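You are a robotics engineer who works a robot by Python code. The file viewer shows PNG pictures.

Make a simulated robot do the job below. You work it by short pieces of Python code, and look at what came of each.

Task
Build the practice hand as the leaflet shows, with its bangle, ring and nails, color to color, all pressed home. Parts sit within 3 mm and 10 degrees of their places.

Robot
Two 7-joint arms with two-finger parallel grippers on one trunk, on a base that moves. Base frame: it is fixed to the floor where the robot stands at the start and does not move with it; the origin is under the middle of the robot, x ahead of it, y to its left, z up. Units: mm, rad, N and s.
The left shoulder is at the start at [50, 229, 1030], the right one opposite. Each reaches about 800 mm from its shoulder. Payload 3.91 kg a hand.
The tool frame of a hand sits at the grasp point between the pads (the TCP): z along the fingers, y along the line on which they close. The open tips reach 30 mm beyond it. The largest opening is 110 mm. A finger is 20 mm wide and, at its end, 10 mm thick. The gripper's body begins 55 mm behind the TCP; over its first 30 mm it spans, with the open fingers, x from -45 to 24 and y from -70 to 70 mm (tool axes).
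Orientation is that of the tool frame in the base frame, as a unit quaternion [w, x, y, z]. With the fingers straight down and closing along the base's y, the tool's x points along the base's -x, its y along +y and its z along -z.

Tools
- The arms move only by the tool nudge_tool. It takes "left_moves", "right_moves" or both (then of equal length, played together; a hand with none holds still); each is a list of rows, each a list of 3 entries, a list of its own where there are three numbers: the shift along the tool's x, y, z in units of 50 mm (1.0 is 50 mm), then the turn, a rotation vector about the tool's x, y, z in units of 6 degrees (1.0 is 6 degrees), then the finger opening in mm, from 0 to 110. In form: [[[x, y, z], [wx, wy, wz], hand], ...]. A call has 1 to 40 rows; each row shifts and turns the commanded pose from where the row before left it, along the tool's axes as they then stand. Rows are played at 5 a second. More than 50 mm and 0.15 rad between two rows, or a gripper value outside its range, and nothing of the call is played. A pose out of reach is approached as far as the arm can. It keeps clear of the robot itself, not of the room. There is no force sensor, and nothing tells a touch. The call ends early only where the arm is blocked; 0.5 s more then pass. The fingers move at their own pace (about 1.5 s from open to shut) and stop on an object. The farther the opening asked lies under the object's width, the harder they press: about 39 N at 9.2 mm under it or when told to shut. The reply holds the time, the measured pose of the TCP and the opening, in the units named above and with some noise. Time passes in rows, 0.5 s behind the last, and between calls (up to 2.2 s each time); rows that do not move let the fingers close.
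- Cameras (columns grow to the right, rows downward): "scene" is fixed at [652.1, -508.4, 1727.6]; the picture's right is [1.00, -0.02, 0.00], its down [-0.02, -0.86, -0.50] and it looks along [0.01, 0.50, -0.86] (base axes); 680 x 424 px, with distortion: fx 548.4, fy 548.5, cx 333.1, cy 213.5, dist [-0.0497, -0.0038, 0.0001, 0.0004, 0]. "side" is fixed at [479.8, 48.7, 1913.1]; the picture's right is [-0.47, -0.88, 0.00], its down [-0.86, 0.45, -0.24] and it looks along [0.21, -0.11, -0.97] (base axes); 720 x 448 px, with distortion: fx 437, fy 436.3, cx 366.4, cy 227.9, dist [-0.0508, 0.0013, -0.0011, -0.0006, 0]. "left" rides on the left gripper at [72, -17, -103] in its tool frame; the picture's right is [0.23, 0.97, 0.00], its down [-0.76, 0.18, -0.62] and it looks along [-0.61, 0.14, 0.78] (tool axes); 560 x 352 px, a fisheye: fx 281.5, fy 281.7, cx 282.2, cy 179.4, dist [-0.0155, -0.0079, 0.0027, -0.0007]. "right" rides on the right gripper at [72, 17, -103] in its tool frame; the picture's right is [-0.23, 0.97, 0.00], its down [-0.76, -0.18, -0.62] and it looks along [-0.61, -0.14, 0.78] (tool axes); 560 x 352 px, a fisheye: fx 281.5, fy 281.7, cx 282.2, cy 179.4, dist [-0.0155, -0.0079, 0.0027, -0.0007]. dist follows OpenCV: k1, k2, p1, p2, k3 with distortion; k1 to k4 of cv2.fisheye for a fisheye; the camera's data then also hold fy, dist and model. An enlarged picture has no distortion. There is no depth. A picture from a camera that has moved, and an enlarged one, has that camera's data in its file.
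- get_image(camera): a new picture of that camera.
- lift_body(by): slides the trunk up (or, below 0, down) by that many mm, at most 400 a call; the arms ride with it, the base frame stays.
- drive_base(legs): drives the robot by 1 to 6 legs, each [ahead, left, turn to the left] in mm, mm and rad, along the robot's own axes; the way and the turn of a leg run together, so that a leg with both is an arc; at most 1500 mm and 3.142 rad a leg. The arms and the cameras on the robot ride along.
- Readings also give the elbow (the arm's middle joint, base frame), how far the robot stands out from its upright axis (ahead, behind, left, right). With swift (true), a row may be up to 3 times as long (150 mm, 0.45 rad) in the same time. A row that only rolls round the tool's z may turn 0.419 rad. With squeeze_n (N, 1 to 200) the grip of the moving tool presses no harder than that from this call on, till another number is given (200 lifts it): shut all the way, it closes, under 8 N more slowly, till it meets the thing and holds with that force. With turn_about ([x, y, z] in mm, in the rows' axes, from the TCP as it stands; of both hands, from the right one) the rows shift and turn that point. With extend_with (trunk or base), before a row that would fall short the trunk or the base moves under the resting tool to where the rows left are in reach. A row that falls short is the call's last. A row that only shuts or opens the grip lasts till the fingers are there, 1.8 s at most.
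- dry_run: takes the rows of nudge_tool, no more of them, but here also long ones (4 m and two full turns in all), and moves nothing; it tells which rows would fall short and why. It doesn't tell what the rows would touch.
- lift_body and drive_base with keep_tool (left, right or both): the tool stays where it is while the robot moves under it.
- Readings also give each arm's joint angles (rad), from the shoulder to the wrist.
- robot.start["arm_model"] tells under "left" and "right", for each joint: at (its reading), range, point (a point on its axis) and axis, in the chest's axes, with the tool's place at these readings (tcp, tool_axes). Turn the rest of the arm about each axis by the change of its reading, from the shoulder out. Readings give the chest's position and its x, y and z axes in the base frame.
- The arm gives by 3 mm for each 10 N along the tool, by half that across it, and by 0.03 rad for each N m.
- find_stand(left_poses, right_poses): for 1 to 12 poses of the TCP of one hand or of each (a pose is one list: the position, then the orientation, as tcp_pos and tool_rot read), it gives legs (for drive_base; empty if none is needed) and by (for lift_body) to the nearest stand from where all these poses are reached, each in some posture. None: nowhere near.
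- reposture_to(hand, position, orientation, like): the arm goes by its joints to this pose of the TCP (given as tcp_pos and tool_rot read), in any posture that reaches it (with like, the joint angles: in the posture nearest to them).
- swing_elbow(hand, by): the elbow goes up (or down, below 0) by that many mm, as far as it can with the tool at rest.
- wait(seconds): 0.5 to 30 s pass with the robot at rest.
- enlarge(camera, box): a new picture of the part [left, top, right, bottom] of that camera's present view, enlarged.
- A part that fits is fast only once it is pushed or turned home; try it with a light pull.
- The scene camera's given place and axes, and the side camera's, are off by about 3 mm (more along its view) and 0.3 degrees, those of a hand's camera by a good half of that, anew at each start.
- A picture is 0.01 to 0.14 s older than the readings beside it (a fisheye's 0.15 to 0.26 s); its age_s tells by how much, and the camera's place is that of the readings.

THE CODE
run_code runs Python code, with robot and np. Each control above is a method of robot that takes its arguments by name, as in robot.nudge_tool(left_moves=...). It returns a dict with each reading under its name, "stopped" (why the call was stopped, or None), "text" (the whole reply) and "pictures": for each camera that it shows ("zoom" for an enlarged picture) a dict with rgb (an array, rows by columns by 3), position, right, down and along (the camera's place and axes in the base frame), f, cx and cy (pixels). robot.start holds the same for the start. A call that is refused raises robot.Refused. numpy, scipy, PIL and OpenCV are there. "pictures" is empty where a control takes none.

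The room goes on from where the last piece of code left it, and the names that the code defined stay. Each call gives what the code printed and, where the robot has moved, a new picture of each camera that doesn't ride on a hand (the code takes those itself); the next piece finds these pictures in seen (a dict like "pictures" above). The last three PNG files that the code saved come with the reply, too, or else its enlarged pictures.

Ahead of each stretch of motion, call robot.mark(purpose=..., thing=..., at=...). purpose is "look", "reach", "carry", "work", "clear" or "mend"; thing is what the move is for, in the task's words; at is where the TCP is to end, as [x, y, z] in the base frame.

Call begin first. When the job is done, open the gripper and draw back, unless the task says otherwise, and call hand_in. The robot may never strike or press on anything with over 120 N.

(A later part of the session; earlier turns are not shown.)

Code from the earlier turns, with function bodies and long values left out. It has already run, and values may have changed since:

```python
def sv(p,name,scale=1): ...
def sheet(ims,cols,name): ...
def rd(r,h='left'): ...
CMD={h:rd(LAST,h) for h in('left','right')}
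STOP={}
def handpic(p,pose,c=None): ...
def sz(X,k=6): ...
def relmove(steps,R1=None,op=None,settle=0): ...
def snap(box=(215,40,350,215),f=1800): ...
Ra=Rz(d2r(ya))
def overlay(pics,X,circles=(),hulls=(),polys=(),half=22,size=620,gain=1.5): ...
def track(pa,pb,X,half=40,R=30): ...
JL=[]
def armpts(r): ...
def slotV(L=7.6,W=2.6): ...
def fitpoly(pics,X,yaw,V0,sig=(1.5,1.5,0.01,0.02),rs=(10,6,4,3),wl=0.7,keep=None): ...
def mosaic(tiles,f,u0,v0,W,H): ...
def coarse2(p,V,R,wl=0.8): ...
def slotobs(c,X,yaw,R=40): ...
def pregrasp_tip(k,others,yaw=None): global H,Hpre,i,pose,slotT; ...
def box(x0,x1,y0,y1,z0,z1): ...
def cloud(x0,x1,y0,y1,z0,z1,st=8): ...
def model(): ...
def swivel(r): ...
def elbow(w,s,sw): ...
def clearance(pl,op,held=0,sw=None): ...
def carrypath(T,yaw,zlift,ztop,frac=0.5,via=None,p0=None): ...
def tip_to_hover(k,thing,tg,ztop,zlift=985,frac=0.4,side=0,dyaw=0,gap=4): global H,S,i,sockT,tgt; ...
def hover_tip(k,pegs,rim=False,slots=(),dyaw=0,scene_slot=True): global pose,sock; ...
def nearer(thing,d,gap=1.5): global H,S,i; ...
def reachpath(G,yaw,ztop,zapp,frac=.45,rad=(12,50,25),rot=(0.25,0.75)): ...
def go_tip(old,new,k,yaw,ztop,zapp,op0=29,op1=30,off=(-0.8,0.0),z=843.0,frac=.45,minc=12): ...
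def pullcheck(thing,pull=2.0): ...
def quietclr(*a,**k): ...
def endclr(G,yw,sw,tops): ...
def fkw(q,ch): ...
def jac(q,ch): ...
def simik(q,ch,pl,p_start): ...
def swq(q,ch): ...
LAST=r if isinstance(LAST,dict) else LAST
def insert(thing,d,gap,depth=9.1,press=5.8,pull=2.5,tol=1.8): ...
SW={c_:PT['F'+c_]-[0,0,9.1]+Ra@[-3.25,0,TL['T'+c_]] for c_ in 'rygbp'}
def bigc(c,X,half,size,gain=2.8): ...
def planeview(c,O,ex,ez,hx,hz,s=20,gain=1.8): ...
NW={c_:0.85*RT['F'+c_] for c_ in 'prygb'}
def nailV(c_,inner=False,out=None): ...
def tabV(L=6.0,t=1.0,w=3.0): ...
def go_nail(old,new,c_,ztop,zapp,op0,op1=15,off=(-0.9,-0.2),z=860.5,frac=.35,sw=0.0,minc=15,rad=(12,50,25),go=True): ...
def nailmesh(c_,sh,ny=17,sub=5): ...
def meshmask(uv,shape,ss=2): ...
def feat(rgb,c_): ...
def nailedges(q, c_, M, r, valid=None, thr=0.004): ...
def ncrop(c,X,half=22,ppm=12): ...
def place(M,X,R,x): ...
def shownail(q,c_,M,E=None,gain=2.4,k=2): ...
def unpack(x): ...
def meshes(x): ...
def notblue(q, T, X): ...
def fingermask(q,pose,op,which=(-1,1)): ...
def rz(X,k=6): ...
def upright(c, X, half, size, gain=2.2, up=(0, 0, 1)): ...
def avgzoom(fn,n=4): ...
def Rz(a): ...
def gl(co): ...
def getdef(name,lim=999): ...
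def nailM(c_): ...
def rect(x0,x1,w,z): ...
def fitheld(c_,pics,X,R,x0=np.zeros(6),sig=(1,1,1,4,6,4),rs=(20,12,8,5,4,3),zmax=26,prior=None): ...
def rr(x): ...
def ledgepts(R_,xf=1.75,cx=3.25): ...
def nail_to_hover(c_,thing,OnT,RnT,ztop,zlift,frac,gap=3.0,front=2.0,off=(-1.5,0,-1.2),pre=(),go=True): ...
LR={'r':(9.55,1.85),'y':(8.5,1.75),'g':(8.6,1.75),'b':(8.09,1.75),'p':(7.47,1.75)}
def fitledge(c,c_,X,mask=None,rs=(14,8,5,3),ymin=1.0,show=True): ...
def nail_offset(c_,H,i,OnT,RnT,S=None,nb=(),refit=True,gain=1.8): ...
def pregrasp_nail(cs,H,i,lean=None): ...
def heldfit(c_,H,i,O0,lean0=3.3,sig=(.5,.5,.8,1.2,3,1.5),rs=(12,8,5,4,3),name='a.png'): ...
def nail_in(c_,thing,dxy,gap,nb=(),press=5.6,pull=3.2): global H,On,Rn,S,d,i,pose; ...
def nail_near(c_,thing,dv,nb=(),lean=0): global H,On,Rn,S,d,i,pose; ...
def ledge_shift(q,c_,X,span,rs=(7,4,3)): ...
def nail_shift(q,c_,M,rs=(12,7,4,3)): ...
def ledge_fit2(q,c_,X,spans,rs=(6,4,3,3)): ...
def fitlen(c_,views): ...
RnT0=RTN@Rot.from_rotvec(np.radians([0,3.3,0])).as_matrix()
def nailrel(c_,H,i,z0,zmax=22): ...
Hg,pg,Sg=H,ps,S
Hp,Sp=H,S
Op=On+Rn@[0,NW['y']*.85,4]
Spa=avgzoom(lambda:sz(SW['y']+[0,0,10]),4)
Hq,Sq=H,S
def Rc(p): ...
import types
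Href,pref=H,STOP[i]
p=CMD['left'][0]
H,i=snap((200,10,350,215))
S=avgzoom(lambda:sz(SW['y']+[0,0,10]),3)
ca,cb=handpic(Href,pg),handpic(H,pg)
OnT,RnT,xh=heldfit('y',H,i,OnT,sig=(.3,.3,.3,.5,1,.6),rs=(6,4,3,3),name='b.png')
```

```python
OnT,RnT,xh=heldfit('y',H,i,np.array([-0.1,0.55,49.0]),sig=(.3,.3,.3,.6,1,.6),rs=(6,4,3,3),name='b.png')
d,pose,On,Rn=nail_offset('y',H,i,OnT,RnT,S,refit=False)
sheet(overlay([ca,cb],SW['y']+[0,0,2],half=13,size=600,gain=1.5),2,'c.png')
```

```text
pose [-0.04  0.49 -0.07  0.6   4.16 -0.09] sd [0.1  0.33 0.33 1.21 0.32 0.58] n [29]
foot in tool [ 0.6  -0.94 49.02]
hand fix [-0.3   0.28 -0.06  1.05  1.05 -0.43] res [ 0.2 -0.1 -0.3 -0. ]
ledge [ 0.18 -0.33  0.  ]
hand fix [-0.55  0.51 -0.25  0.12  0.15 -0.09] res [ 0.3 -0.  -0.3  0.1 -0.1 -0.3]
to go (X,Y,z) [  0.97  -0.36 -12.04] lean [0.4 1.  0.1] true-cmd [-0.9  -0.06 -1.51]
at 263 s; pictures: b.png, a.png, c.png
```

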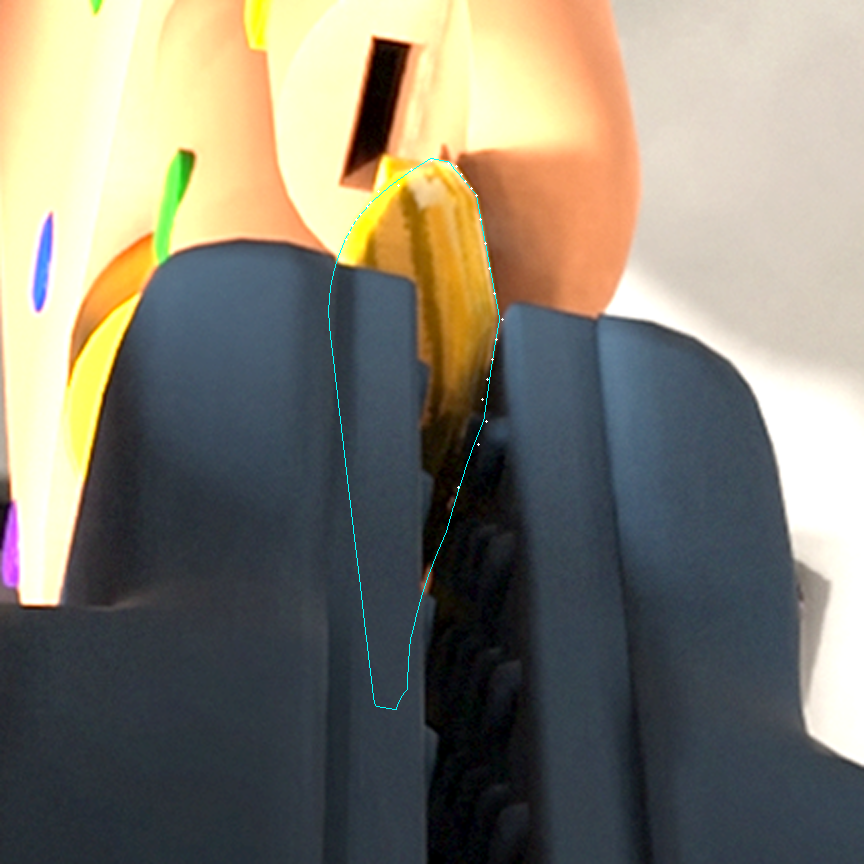

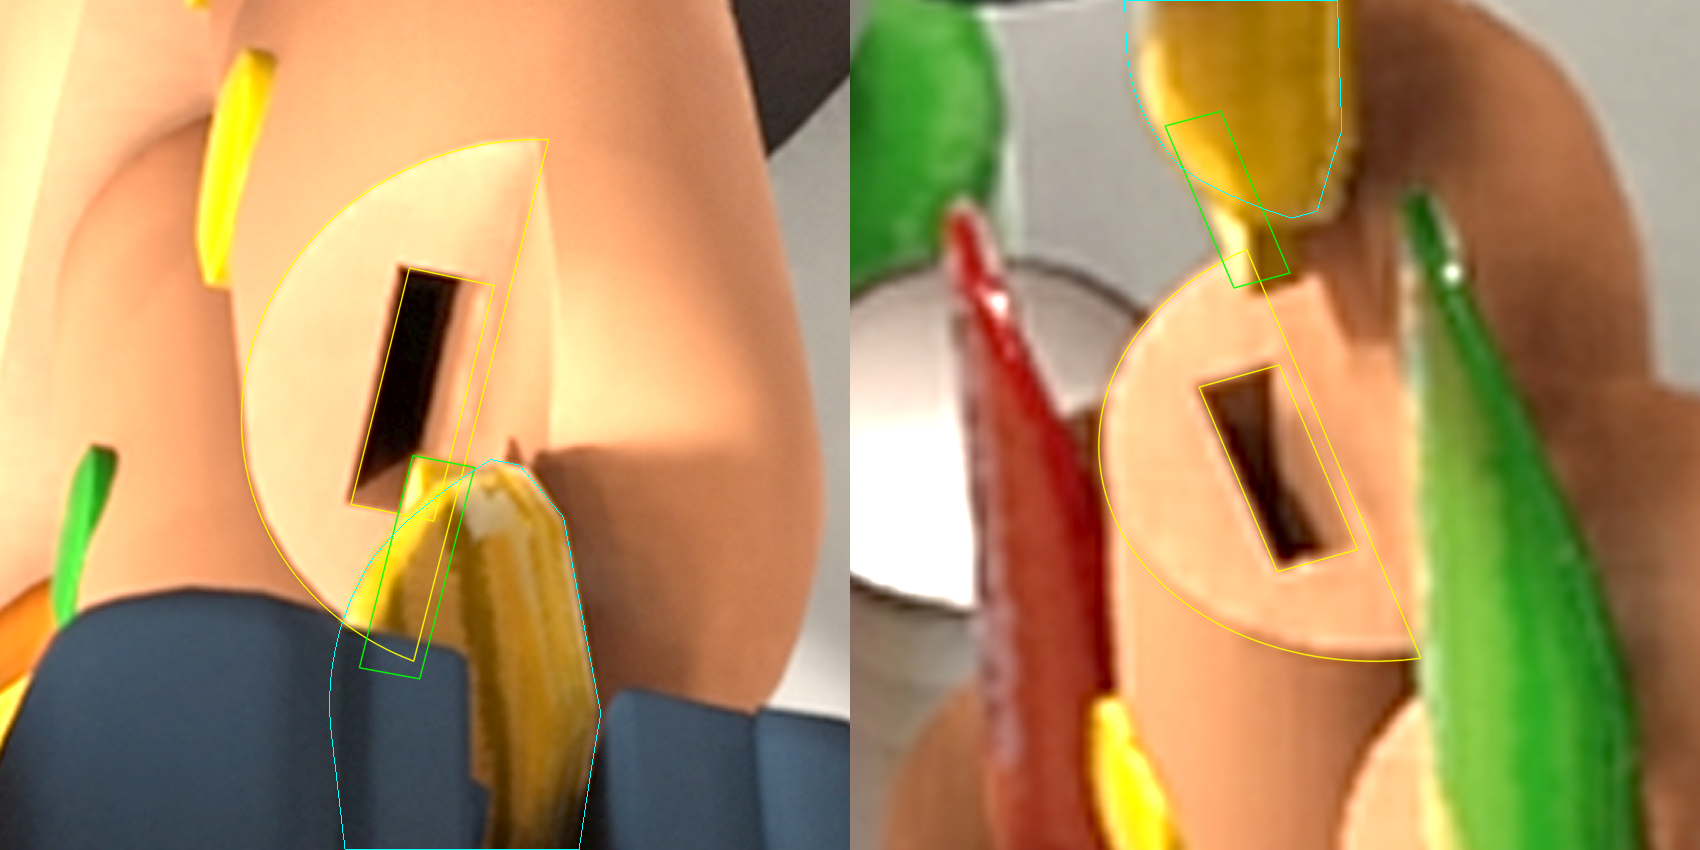

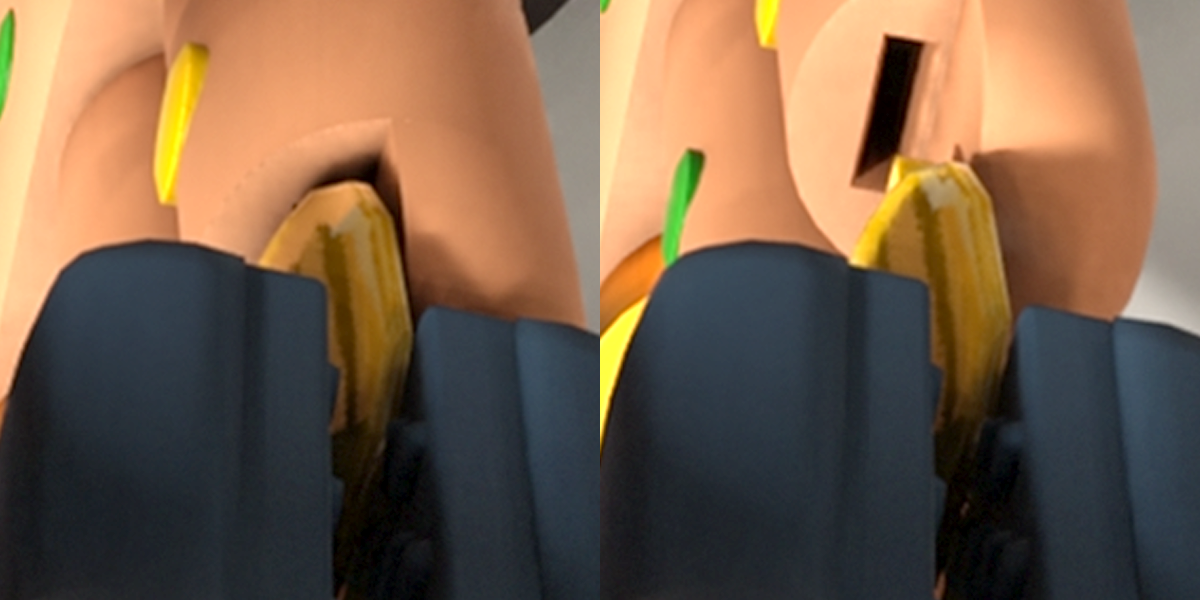

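```python
nail_near('y','yellow nail',[0.4,0.0,-9.8],lean=-0.6)
```

```text
t 264.2 cmd [ 621.56   73.99 1078.38] meas-cmd [-0.46 -0.19 -0.18] rot [-7.2  2.4  4.6] open 2.1 stop None
stop 98 true-cmd [-0.17 -0.51 -0.48] yaw 18.42 tilt [62.  14.4]
hand fix [-0.24  0.4  -0.13  1.58  0.82 -0.57] res [ 0.3  0.2 -0.3 -0.5]
ledge [ 0.32 -0.7   0.  ]
hand fix [-0.7   0.89 -0.54 -0.5  -0.83  0.08] res [ 0.4  0.5 -0.3 -0.2 -0.1 -0.5]
to go (X,Y,z) [ 0.5  -0.88 -2.71] lean [0.2 0.5 0.1] true-cmd [-0.71  0.63 -1.03]
at 264 s; pictures: scene, side, a.png
```

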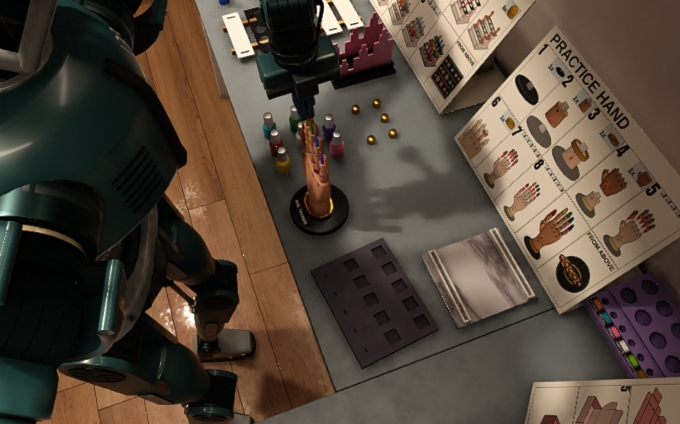

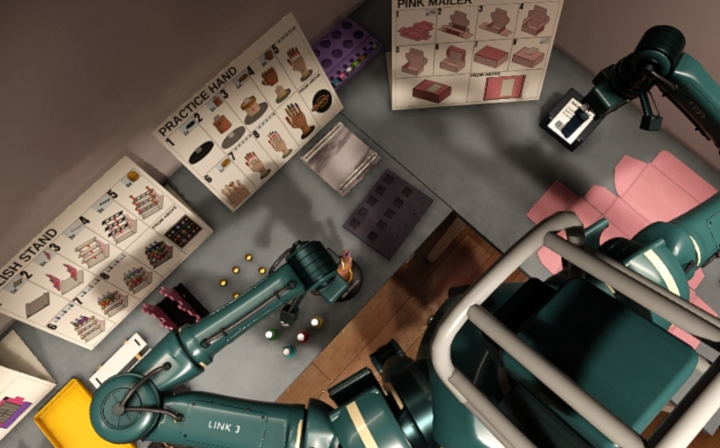

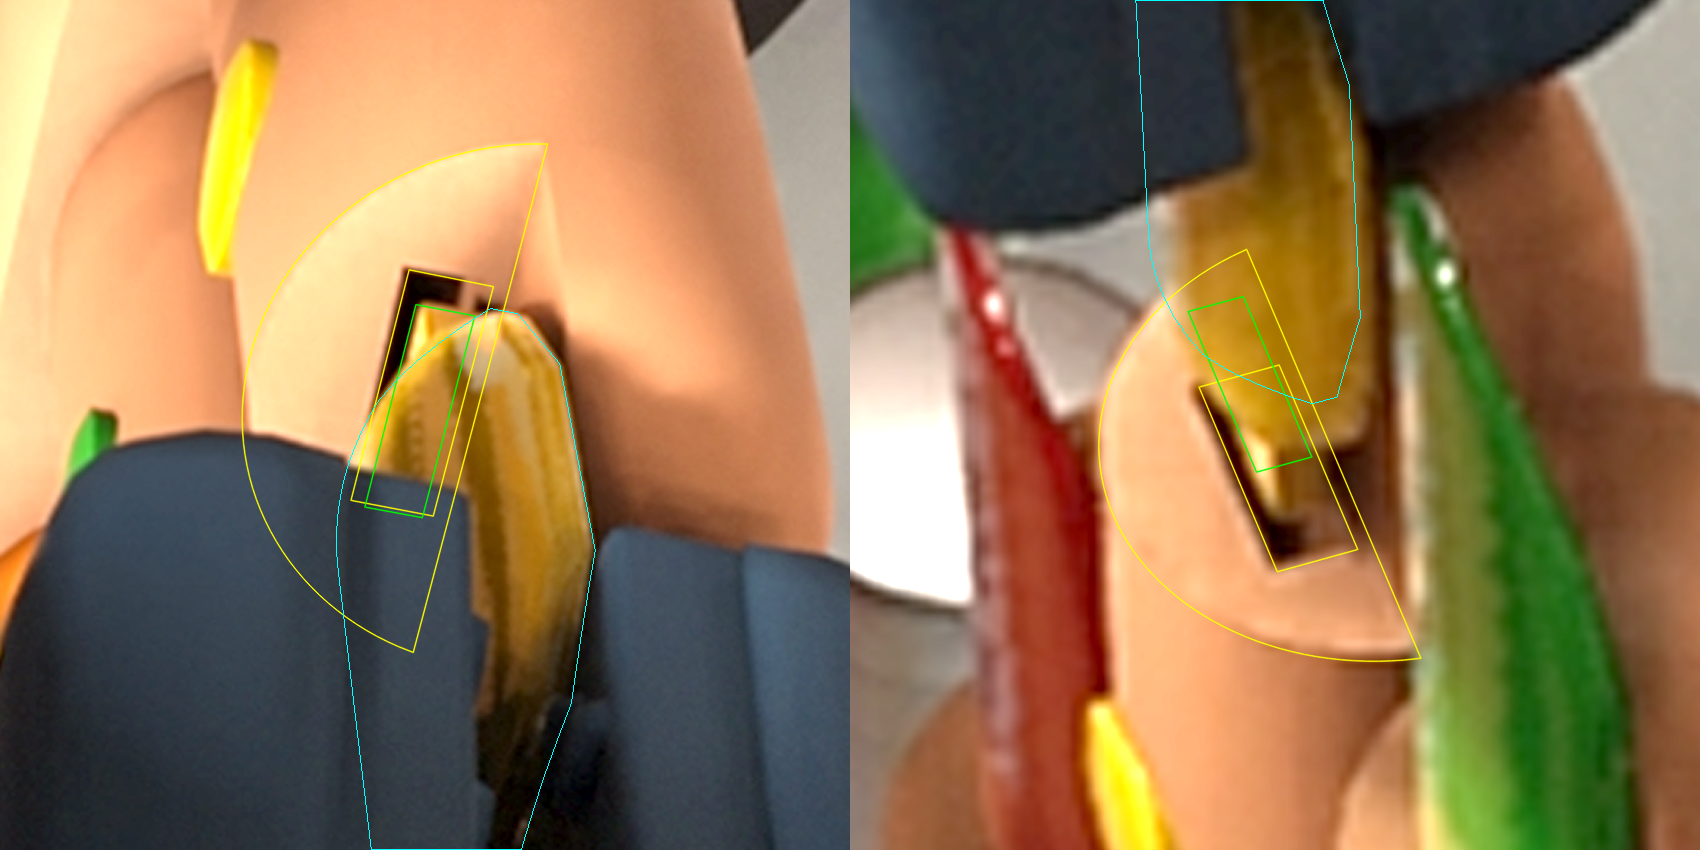

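```python
z0=rd(LAST)[0][2];dd=Ra@[0.1,0.1,0];p=CMD['left'][0]
robot.mark(purpose='carry',thing='yellow nail',at=[float(p[0]),float(p[1]),1069.0])
r=relmove([dd+[0,0,-z] for z in(1.4,3.6,6.0)],settle=1);print('down',round(z0-rd(r)[0][2],2))
H,i=snap((200,10,350,215));S=avgzoom(lambda:sz(SW['y']+[0,0,10]),3);d,pose,On,Rn=nail_offset('y',H,i,OnT,RnT,S,refit=False)
Hin,Sin=H,S
```

```text
t 265.1 cmd [ 621.62   74.11 1072.38] meas-cmd [0.08 0.49 1.22] rot [-5.  -1.5  0.2] open 2.1 stop None
down 4.6
stop 99 true-cmd [-0.03 -0.65  1.16] yaw 18.30 tilt [65.2 16.4]
hand fix [-0.53 -0.1   0.01 -0.4   1.83 -0.35] res [ 0.  -0.1 -0.3  0.1]
ledge [ 0.14 -0.26  0.  ]
hand fix [-0.71  0.06 -0.15 -1.14  1.14 -0.1 ] res [ 0.1 -0.1 -0.3  0.2 -0.1 -0.2]
to go (X,Y,z) [ 0.48 -0.04  1.24] lean [ 0.3  0.4 -0. ] true-cmd [-0.89 -0.33  1.01]
at 265 s; pictures: scene, side, a.png
```

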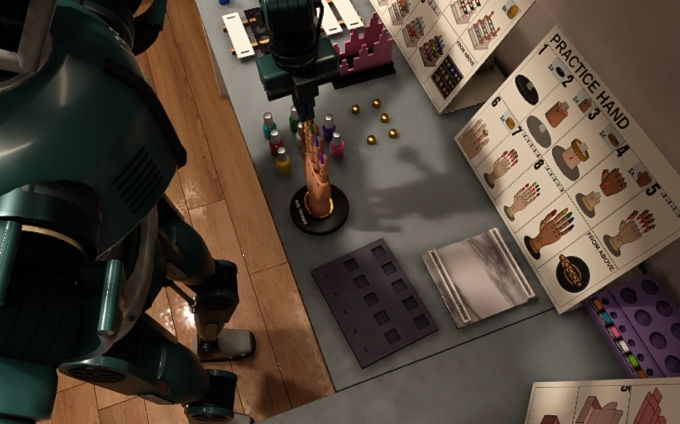

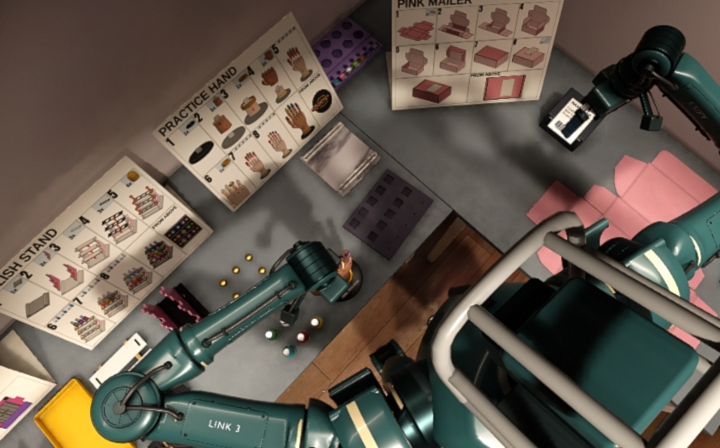

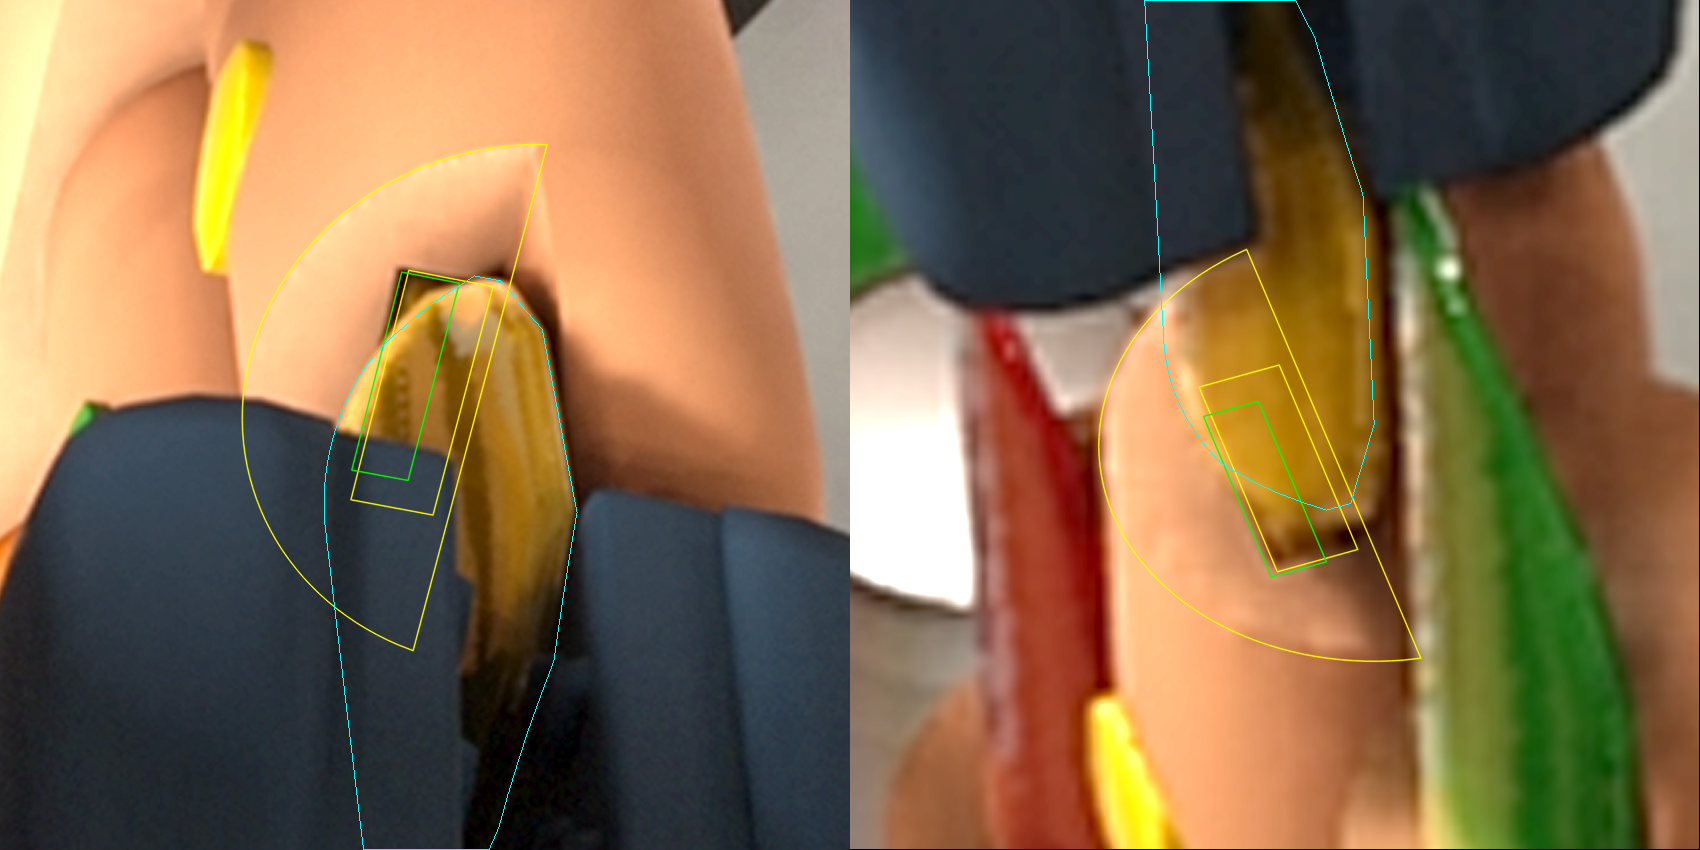

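```python
p=CMD['left'][0];z0=rd(LAST)[0][2]
robot.mark(purpose='work',thing='press home: yellow nail',at=[float(p[0]),float(p[1]),1069.0])
r=relmove([[0,0,-z] for z in (2.4,5,7.8,10.3,12.0)],settle=2);print('went down',z0-rd(r)[0][2],rd(r)[0][2])
H,i=snap((200,10,350,215));S=avgzoom(lambda:sz(SW['y']+[0,0,10]),4)
Hp2,Sp2=H,S
ca,cb=handpic(Hp,pg),handpic(H,pg)
sheet(overlay([ca,cb],SW['y']+[0,0,2],half=13,size=600,gain=1.5)+[upright(s_,SW['y']+[0,0,8],15,600,gain=2.0)['rgb'] for s_ in(Spa,S)],2,'b.png')
```

```text
t 266.6 cmd [ 621.62   74.11 1060.38] meas-cmd [-0.32 -1.01  9.72] rot [ 2.  -8.9  0.3] open 2.1 stop None
went down 3.5 1070.1
stop 100 true-cmd [-0.54 -0.39  9.69] yaw 18.21 tilt [74.6 25. ]
at 267 s; pictures: scene, side, b.png
```

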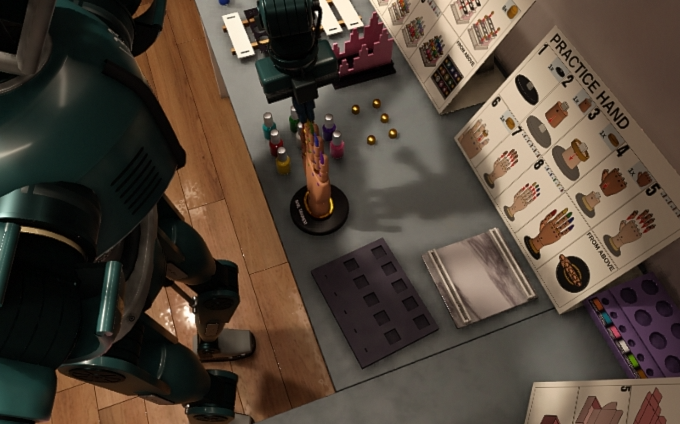

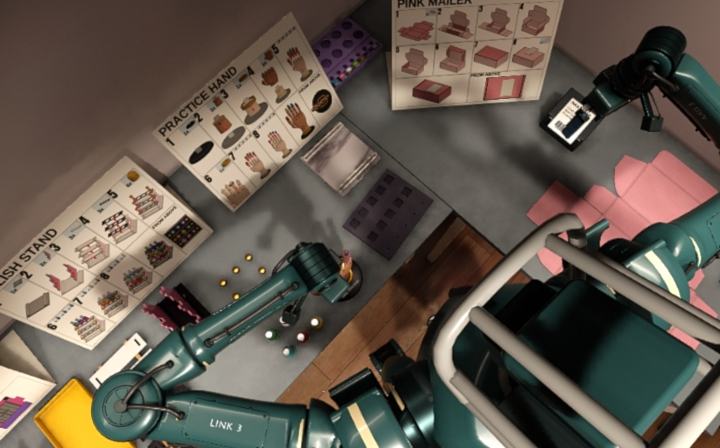

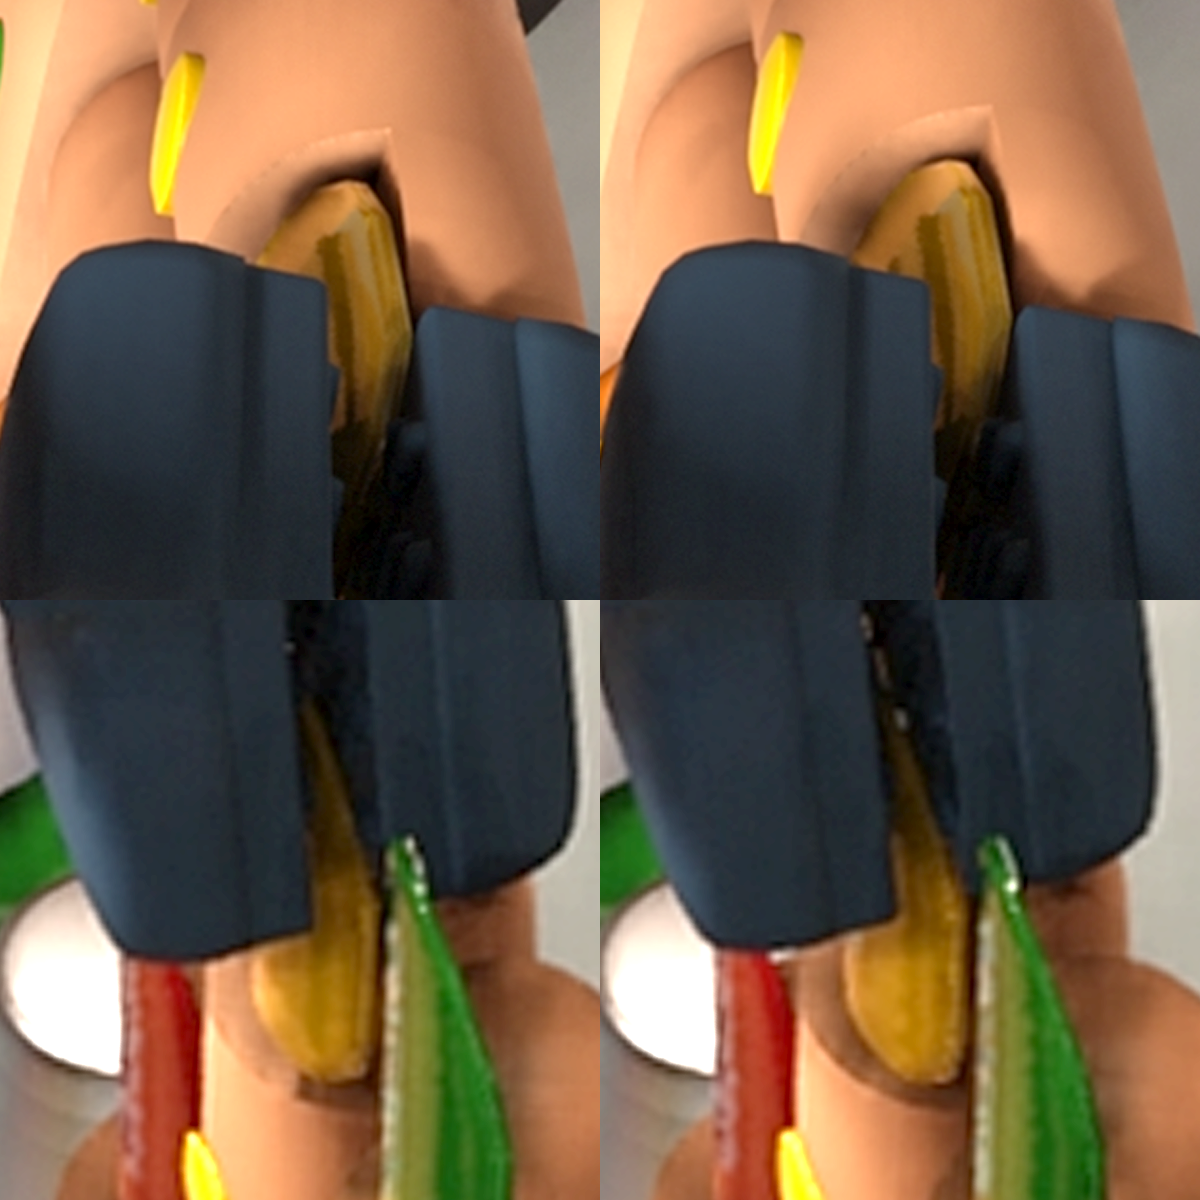

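```python
g=pullcheck('yellow nail',3.5)
H,i=snap((200,10,350,215));S=avgzoom(lambda:sz(SW['y']+[0,0,10]),4)
ca,cb=handpic(Hp2,pg),handpic(H,pg)
Op=SW['y']+Ra@[0,NW['y']*.85+.7,4]
print('tip corner moved px',track(ca,cb,SW['y']+Ra@[1.75,LR['y'][0]+.7,0],20,22),'nail moved px',track(ca,cb,Op,20,22))
sheet(overlay([ca,cb],SW['y']+[0,0,2],half=13,size=600,gain=1.5)+[upright(s_,SW['y']+[0,0,8],15,600,gain=2.0)['rgb'] for s_ in(Sp2,S)],2,'b.png')
```

```text
t 267.5 cmd [ 621.62   74.11 1073.6 ] meas-cmd [ 0.98  0.19 -3.2 ] rot [1.8 1.  0.4] open 2.1 stop None
pulled: gave 0.30
stop 101 true-cmd [ 0.29 -0.45 -2.74] yaw 18.25 tilt [64.  22.6]
tip corner moved px (array([ 0.125, -1.205]), np.float32(0.9832529)) nail moved px (array([-0.286, -0.088]), np.float32(0.9744856))
at 268 s; pictures: scene, side, b.png
```

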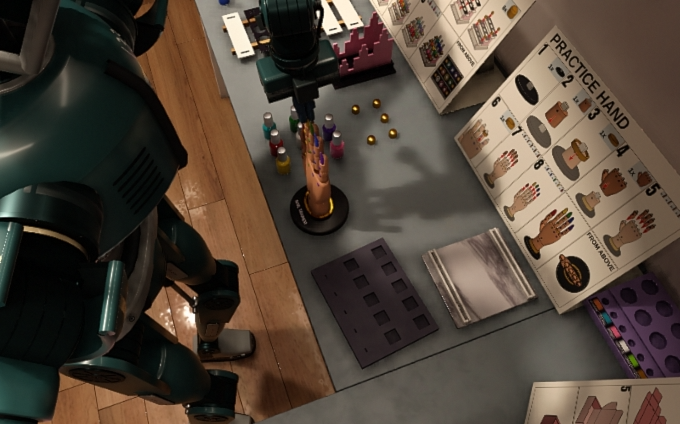

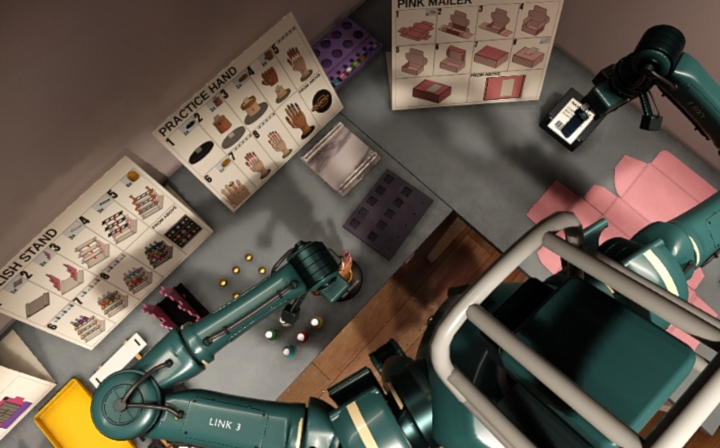

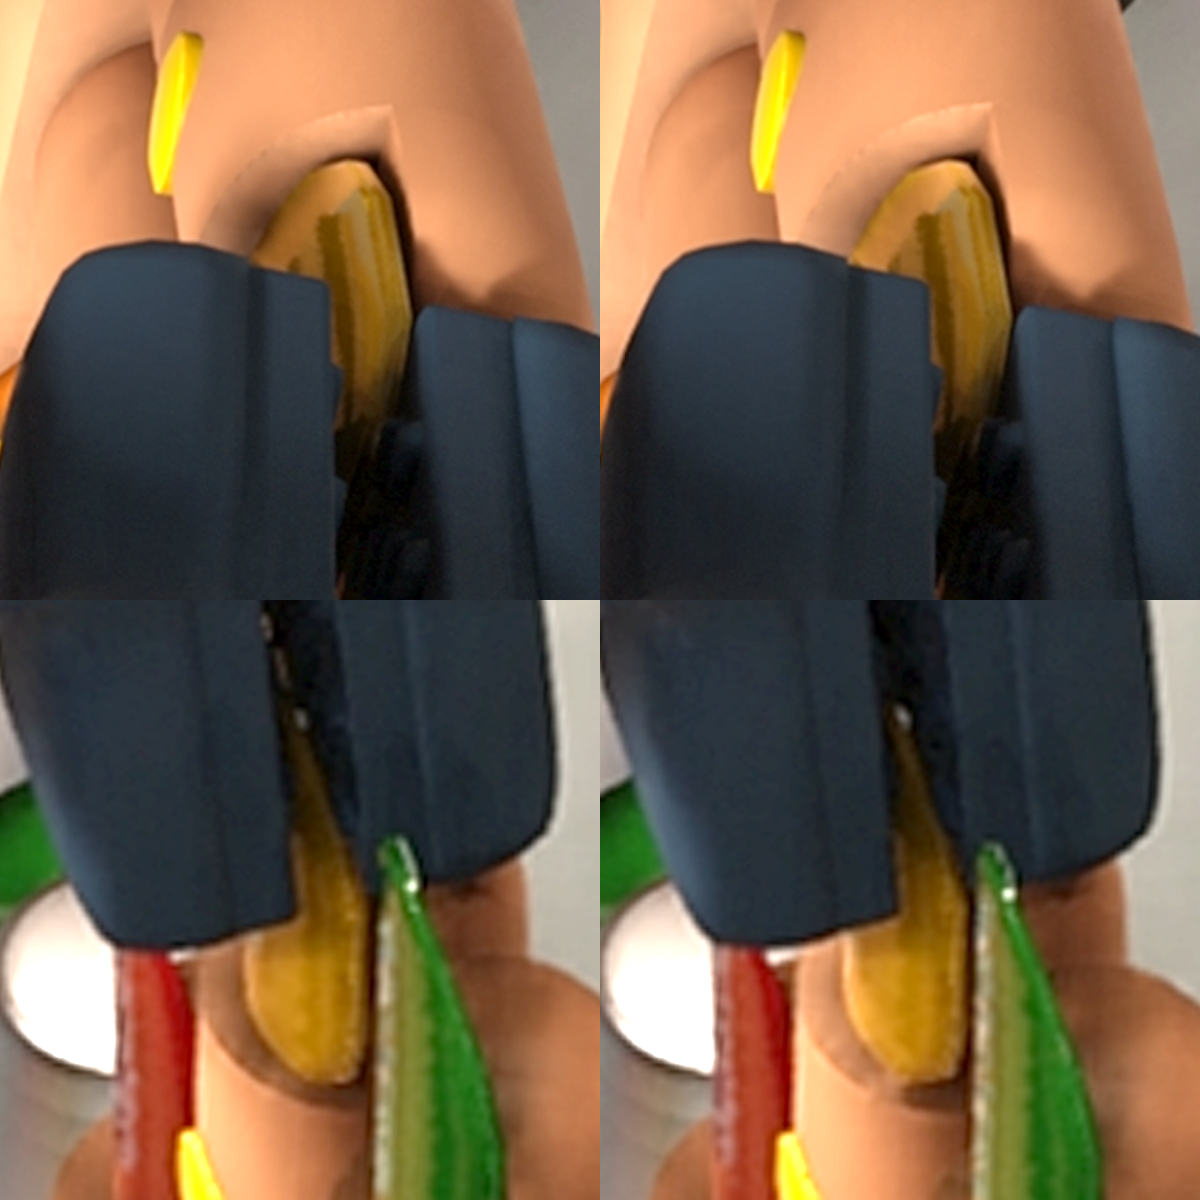

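```python
Hq,Sq=H,S;z1=rd(LAST)[0][2]
r=relmove([[0,0,0.8],[0,0,1.5]],settle=2);print('gave',rd(r)[0][2]-z1)
H,i=snap((200,10,350,215));S=avgzoom(lambda:sz(SW['y']+[0,0,10]),4)
ca,cb=handpic(Hq,pg),handpic(H,pg)
print('tip corner moved px',track(ca,cb,SW['y']+Ra@[1.75,LR['y'][0]+.7,0],20,22),'nail moved px',track(ca,cb,Op,20,22))
sheet(overlay([ca,cb],SW['y']+[0,0,2],half=13,size=600,gain=1.5)+[upright(s_,SW['y']+[0,0,8],15,600,gain=2.0)['rgb'] for s_ in(Sq,S)],2,'b.png')
```

```text
t 268.4 cmd [ 621.62   74.11 1075.1 ] meas-cmd [-0.92 -1.61 -3.2 ] rot [1.8 1.  0.4] open 2.1 stop None
gave 1.5
stop 102 true-cmd [-0.91 -0.71 -3.02] yaw 18.26 tilt [63.9 23. ]
tip corner moved px (array([-0.982, -3.889]), np.float32(0.98882765)) nail moved px (array([ 0.133, -0.469]), np.float32(0.89036727))
at 268 s; pictures: scene, side, b.png
```

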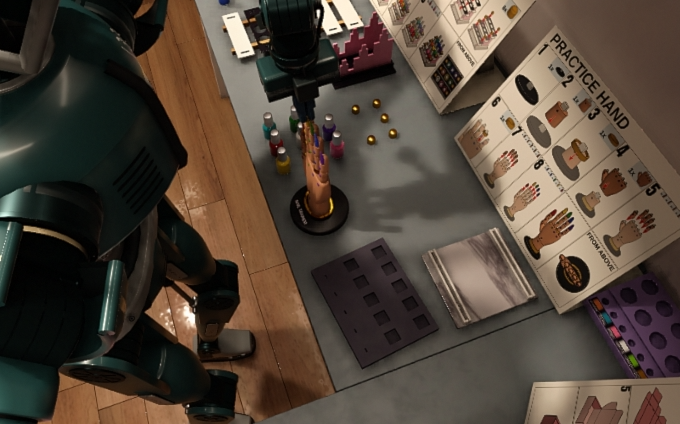

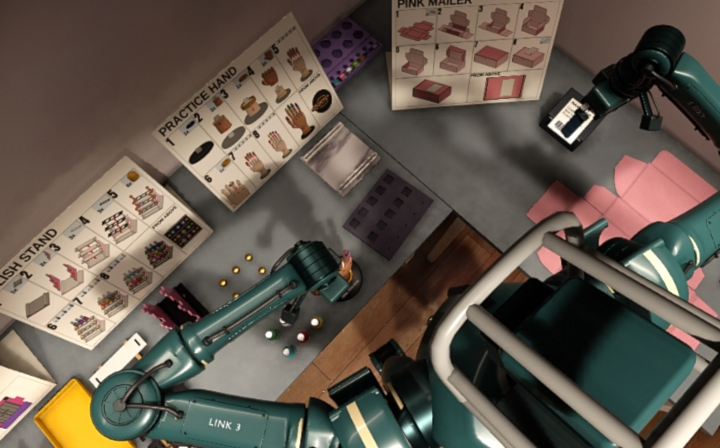

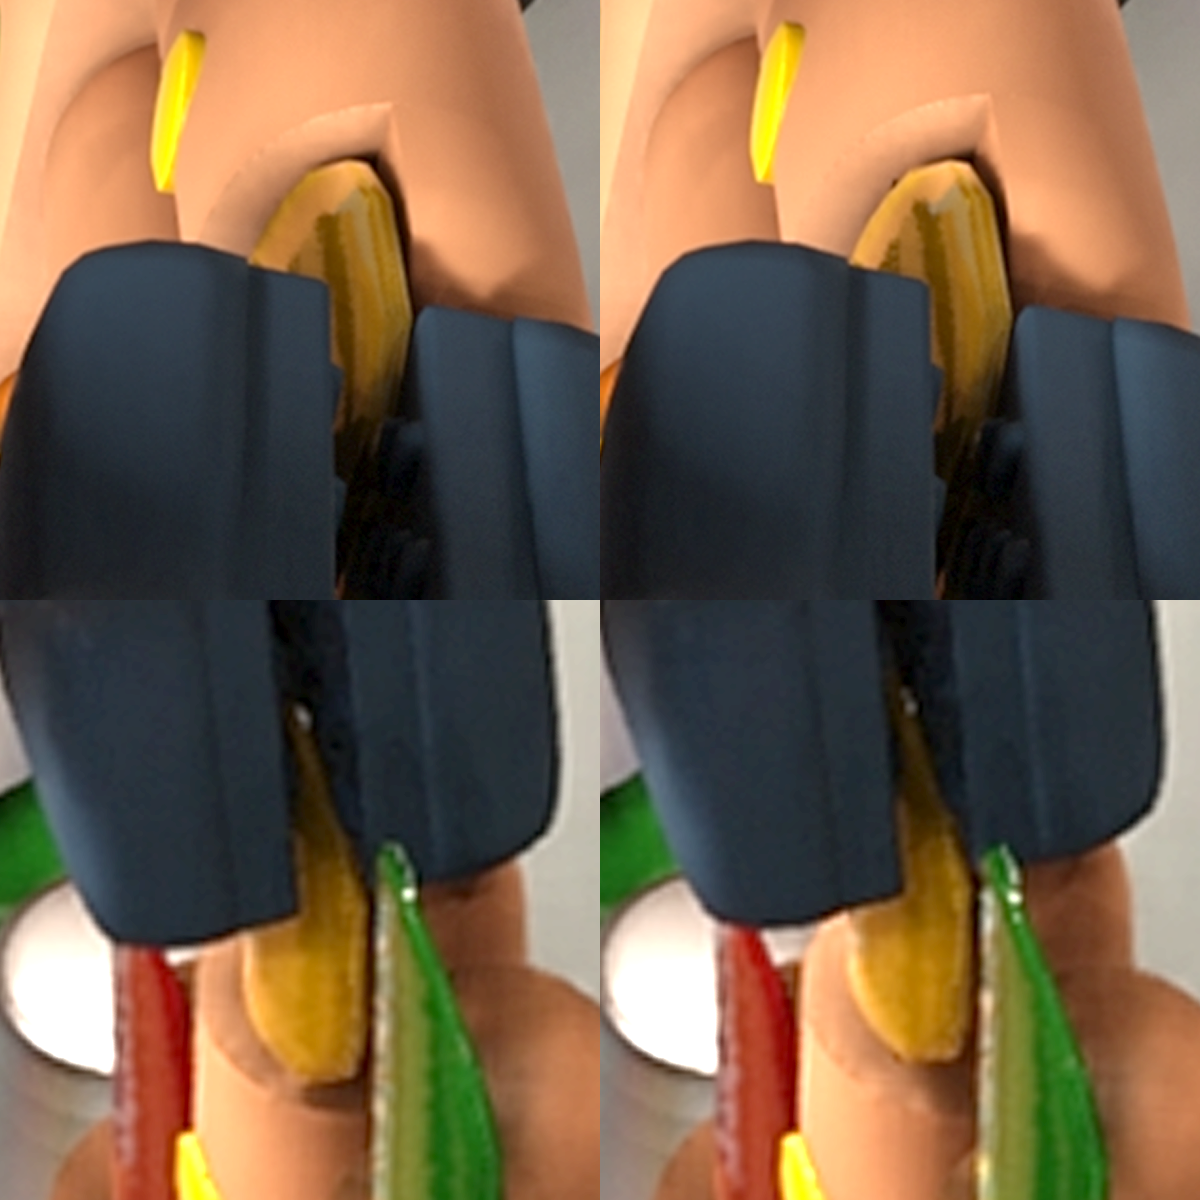

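```python
for e_ in JL[-48:]:
    print('%.1f'%e_[0],np.round(e_[1][2],1),np.round(e_[2]-e_[1],1),np.round(e_[3],3),np.round(e_[4],1))
```

```text
196.4 1015.9 [-1.2  0.   5.3] [ 1.747  1.002 -2.03   2.419  1.337 -1.312  0.148] [ 316.5 -115.2 1271.3]
197.3 1023.8 [-1.8  0.1 -1.9] [ 1.749  1.    -2.025  2.416  1.349 -1.316  0.147] [ 316.6 -115.8 1272.6]
197.9 1025.0 [-1.8  0.4 -2.7] [ 1.749  1.002 -2.023  2.417  1.349 -1.316  0.145] [ 316.6 -115.8 1272.7]
198.4 1025.0 [-0.7 -0.8 -1.2] [ 1.752  1.002 -2.021  2.417  1.353 -1.318  0.143] [ 316.4 -115.9 1272.9]
202.3 860.0 [-1.3 -0.2 -2.3] [ 1.375  0.14  -2.114  1.712  1.26  -1.049  0.543] [ 316.6 -115.  1272.1]
203.5 860.7 [-0.1  0.6 -1.7] [ 1.377  0.143 -2.11   1.714  1.264 -1.051  0.545] [ 316.6 -115.  1272.1]
207.0 1084.3 [-1.4  0.6 -0.6] [ 1.847  0.738 -1.852  2.323  1.593 -1.382  0.276] [ 316.6 -115.  1272. ]
208.1 1081.4 [-0.   0.4 -0.2] [ 1.838  0.731 -1.855  2.316  1.585 -1.377  0.276] [ 316.6 -115.  1272.1]
209.2 1076.5 [-0.7 -0.2  0.7] [ 1.829  0.731 -1.861  2.316  1.571 -1.372  0.279] [ 316.3 -115.  1272.1]
210.2 1068.5 [-1.4 -0.7  5.4] [ 1.843  0.723 -1.883  2.316  1.566 -1.358  0.286] [ 314.8 -114.9 1270.5]
211.1 1077.1 [-0.4  1.4 -2.7] [ 1.843  0.726 -1.88   2.313  1.578 -1.36   0.274] [ 317.7 -116.  1270. ]
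211.7 1077.1 [ 0.5 -0.5 -2.7] [ 1.845  0.728 -1.876  2.311  1.581 -1.361  0.272] [ 317.8 -116.1 1270.3]
215.2 860.8 [-1.   1.2 -2. ] [ 1.365  0.044 -2.077  1.578  1.333 -1.068  0.483] [ 317.7 -116.1 1270.3]
216.3 860.8 [-0.1 -0.7 -0.2] [ 1.367  0.042 -2.075  1.58   1.335 -1.072  0.487] [ 317.5 -116.  1270.4]
220.2 1090.1 [-1.5 -0.  -0.4] [ 1.854  0.829 -1.833  2.36   1.618 -1.414  0.222] [ 317.7 -116.1 1269.5]
221.3 1089.4 [ 1.  -0.6 -1.2] [ 1.854  0.822 -1.836  2.365  1.599 -1.415  0.23 ] [ 317.7 -116.1 1269.5]
222.2 1084.5 [-2.2 -0.1  0.3] [ 1.845  0.826 -1.841  2.367  1.587 -1.412  0.23 ] [ 317.4 -116.2 1269.6]
223.3 1076.2 [-1.6 -2.3  4.7] [ 1.834  0.82  -1.847  2.368  1.564 -1.407  0.239] [ 314.8 -115.9 1271.3]
224.2 1084.1 [-1.7  0.  -3. ] [ 1.836  0.824 -1.843  2.368  1.573 -1.41   0.236] [ 317.  -115.3 1269.4]
224.8 1084.1 [-1.6  0.1 -0.2] [ 1.838  0.824 -1.841  2.368  1.576 -1.41   0.236] [ 316.8 -115.4 1269.6]
228.5 860.2 [ 0.2 -1.1 -0.3] [ 1.337 -0.063 -2.039  1.422  1.384 -1.101  0.424] [ 316.1 -116.7 1270.6]
229.6 859.0 [-1.6 -1.5  0.5] [ 1.335 -0.061 -2.04   1.422  1.382 -1.1    0.422] [ 316.  -116.6 1270.6]
233.7 1079.5 [-0.4  1.2 -1.2] [ 1.833  0.927 -1.854  2.412  1.557 -1.419  0.176] [ 317.1 -114.7 1267.6]
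234.7 1073.9 [ 0.7 -0.6 -0.4] [ 1.822  0.927 -1.859  2.409  1.543 -1.415  0.176] [ 316.7 -114.8 1267.6]
236.0 1066.2 [ 0.1 -0.7  5. ] [ 1.812  0.925 -1.866  2.414  1.524 -1.412  0.185] [ 316.2 -116.  1268.9]
236.8 1074.4 [-0.1 -0.1 -3.6] [ 1.813  0.929 -1.859  2.41   1.538 -1.412  0.176] [ 316.6 -115.5 1267.1]
237.4 1074.4 [-0.  -0.6  0.2] [ 1.819  0.93  -1.855  2.412  1.545 -1.415  0.176] [ 316.3 -115.6 1267.3]
241.5 860.0 [-0.2 -0.2 -2.7] [ 1.251 -0.291 -1.977  1.014  1.461 -1.15   0.227] [ 316.6 -115.9 1271.1]
242.4 860.3 [-1.4 -1.2 -1. ] [ 1.255 -0.288 -1.976  1.018  1.463 -1.152  0.225] [ 316.5 -115.9 1271.1]
246.1 1069.7 [ 0.6 -0.1 -0.7] [ 1.78   0.635 -1.829  2.248  1.567 -1.381  0.311] [ 316.9 -115.1 1269.8]
247.2 1067.3 [ 0.5  0.5 -1.2] [ 1.775  0.644 -1.834  2.251  1.559 -1.377  0.305] [ 316.9 -115.2 1269.8]
248.1 1062.1 [ 0.5 -0.3 -0.4] [ 1.77   0.642 -1.838  2.25   1.548 -1.374  0.307] [ 316.6 -115.3 1269.9]
249.2 1053.8 [-1.2 -1.1  4.8] [ 1.758  0.635 -1.845  2.246  1.531 -1.368  0.314] [ 314.3 -115.8 1269.3]
250.1 1061.8 [-0.1 -0.5 -3.2] [ 1.759  0.639 -1.841  2.25   1.536 -1.372  0.312] [ 317.2 -114.9 1270.5]
250.8 1061.8 [-1.  -0.  -1.7] [ 1.761  0.639 -1.84   2.25   1.539 -1.374  0.311] [ 317.  -114.9 1270.7]
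253.1 1190.0 [-2.3 -0.1  0.2] [ 1.998  1.141 -1.613  2.313  1.939 -1.707 -0.096] [ 316.4 -114.8 1272.8]
255.4 1086.5 [-0.2 -1.  -2.1] [ 1.81   0.941 -1.813  2.402  1.574 -1.442  0.161] [ 316.5 -115.1 1271.3]
256.7 1072.4 [ 0.5 -0.  -2.3] [ 1.775  0.937 -1.836  2.402  1.524 -1.422  0.169] [ 316.6 -115.  1271.3]
257.3 1072.4 [ 0.3 -0.1 -2.3] [ 1.775  0.937 -1.836  2.402  1.524 -1.422  0.169] [ 316.5 -115.1 1271.3]
258.8 1061.9 [ 1.1 -0.5  6.9] [ 1.768  0.934 -1.838  2.398  1.513 -1.422  0.171] [ 314.9 -116.3 1271.1]
260.3 1071.2 [-0.6 -0.4 -2.4] [ 1.768  0.937 -1.833  2.402  1.522 -1.424  0.169] [ 316.4 -115.3 1270.3]
261.2 1072.2 [-0.8 -0.7 -0.9] [ 1.77   0.937 -1.831  2.405  1.522 -1.424  0.173] [ 316.4 -115.3 1270.3]
263.1 1088.2 [-0.2 -0.6 -1.6] [ 1.803  0.942 -1.796  2.405  1.581 -1.454  0.164] [ 316.1 -115.3 1270.3]
264.2 1078.4 [-0.5 -0.2 -0.2] [ 1.78   0.942 -1.813  2.412  1.534 -1.438  0.176] [ 316.1 -115.4 1270.4]
265.1 1072.4 [0.1 0.5 1.2] [ 1.77   0.939 -1.819  2.412  1.518 -1.433  0.178] [ 317.1 -115.5 1271. ]
266.6 1060.4 [-0.3 -1.   9.7] [ 1.787  0.93  -1.847  2.414  1.504 -1.422  0.188] [ 314.  -116.6 1270.1]
267.5 1073.6 [ 1.   0.2 -3.2] [ 1.789  0.93  -1.84   2.412  1.52  -1.426  0.187] [ 316.9 -115.4 1269.5]
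268.4 1075.1 [-0.9 -1.6 -3.2] [ 1.791  0.93  -1.838  2.412  1.524 -1.428  0.185] [ 316.8 -115.3 1269.8]
at 268 s; pictures: none, as the robot has not moved
```

```python
p=CMD['left'][0]
robot.mark(purpose='mend',thing='yellow nail: freed by the pull, lift it clear to press it home again',at=[float(p[0]),float(p[1]),1079.5])
r=relmove([[0,0,z] for z in(2.5,7.5,12,13.5,13,9.5,6,4.4)],settle=2)
H,i=snap((200,10,350,215));S=avgzoom(lambda:sz(SW['y']+[0,0,10]),3)
OnT,RnT,xh=heldfit('y',H,i,np.array([0.4,0.55,49.6]),lean0=4.0,sig=(.3,.3,.3,.6,1,.6),rs=(6,4,3,3),name='b.png')
d,pose,On,Rn=nail_offset('y',H,i,OnT,RnT,S,refit=False)
```

```text
t 270.5 cmd [ 621.62   74.11 1079.5 ] meas-cmd [-0.12 -1.21 -2.4 ] rot [ 2.2 -1.8  2. ] open 2.1 stop None
stop 103 true-cmd [ 0.19 -1.01 -1.65] yaw 18.29 tilt [65.5 23.8]
pose [-0.13  0.01 -0.02 -0.11  3.51 -0.06] sd [0.1  0.17 0.28 0.56 0.3  0.57] n [29]
foot in tool [ 0.37 -0.8  49.59]
hand fix [-0.17  0.19 -0.04  0.7   0.57 -0.35] res [ 0.2 -0.1 -0.3 -0. ]
ledge [ 0.37 -0.83  0.  ]
hand fix [-0.7   0.78 -0.52 -1.81 -1.34  0.43] res [ 0.3  0.2 -0.3  0.2 -0.1 -0.6]
to go (X,Y,z) [-0.34 -0.36 -2.16] lean [-0.1 -0.5  0. ] true-cmd [-0.55 -0.06 -2.18]
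at 271 s; pictures: scene, side, b.png, a.png
```

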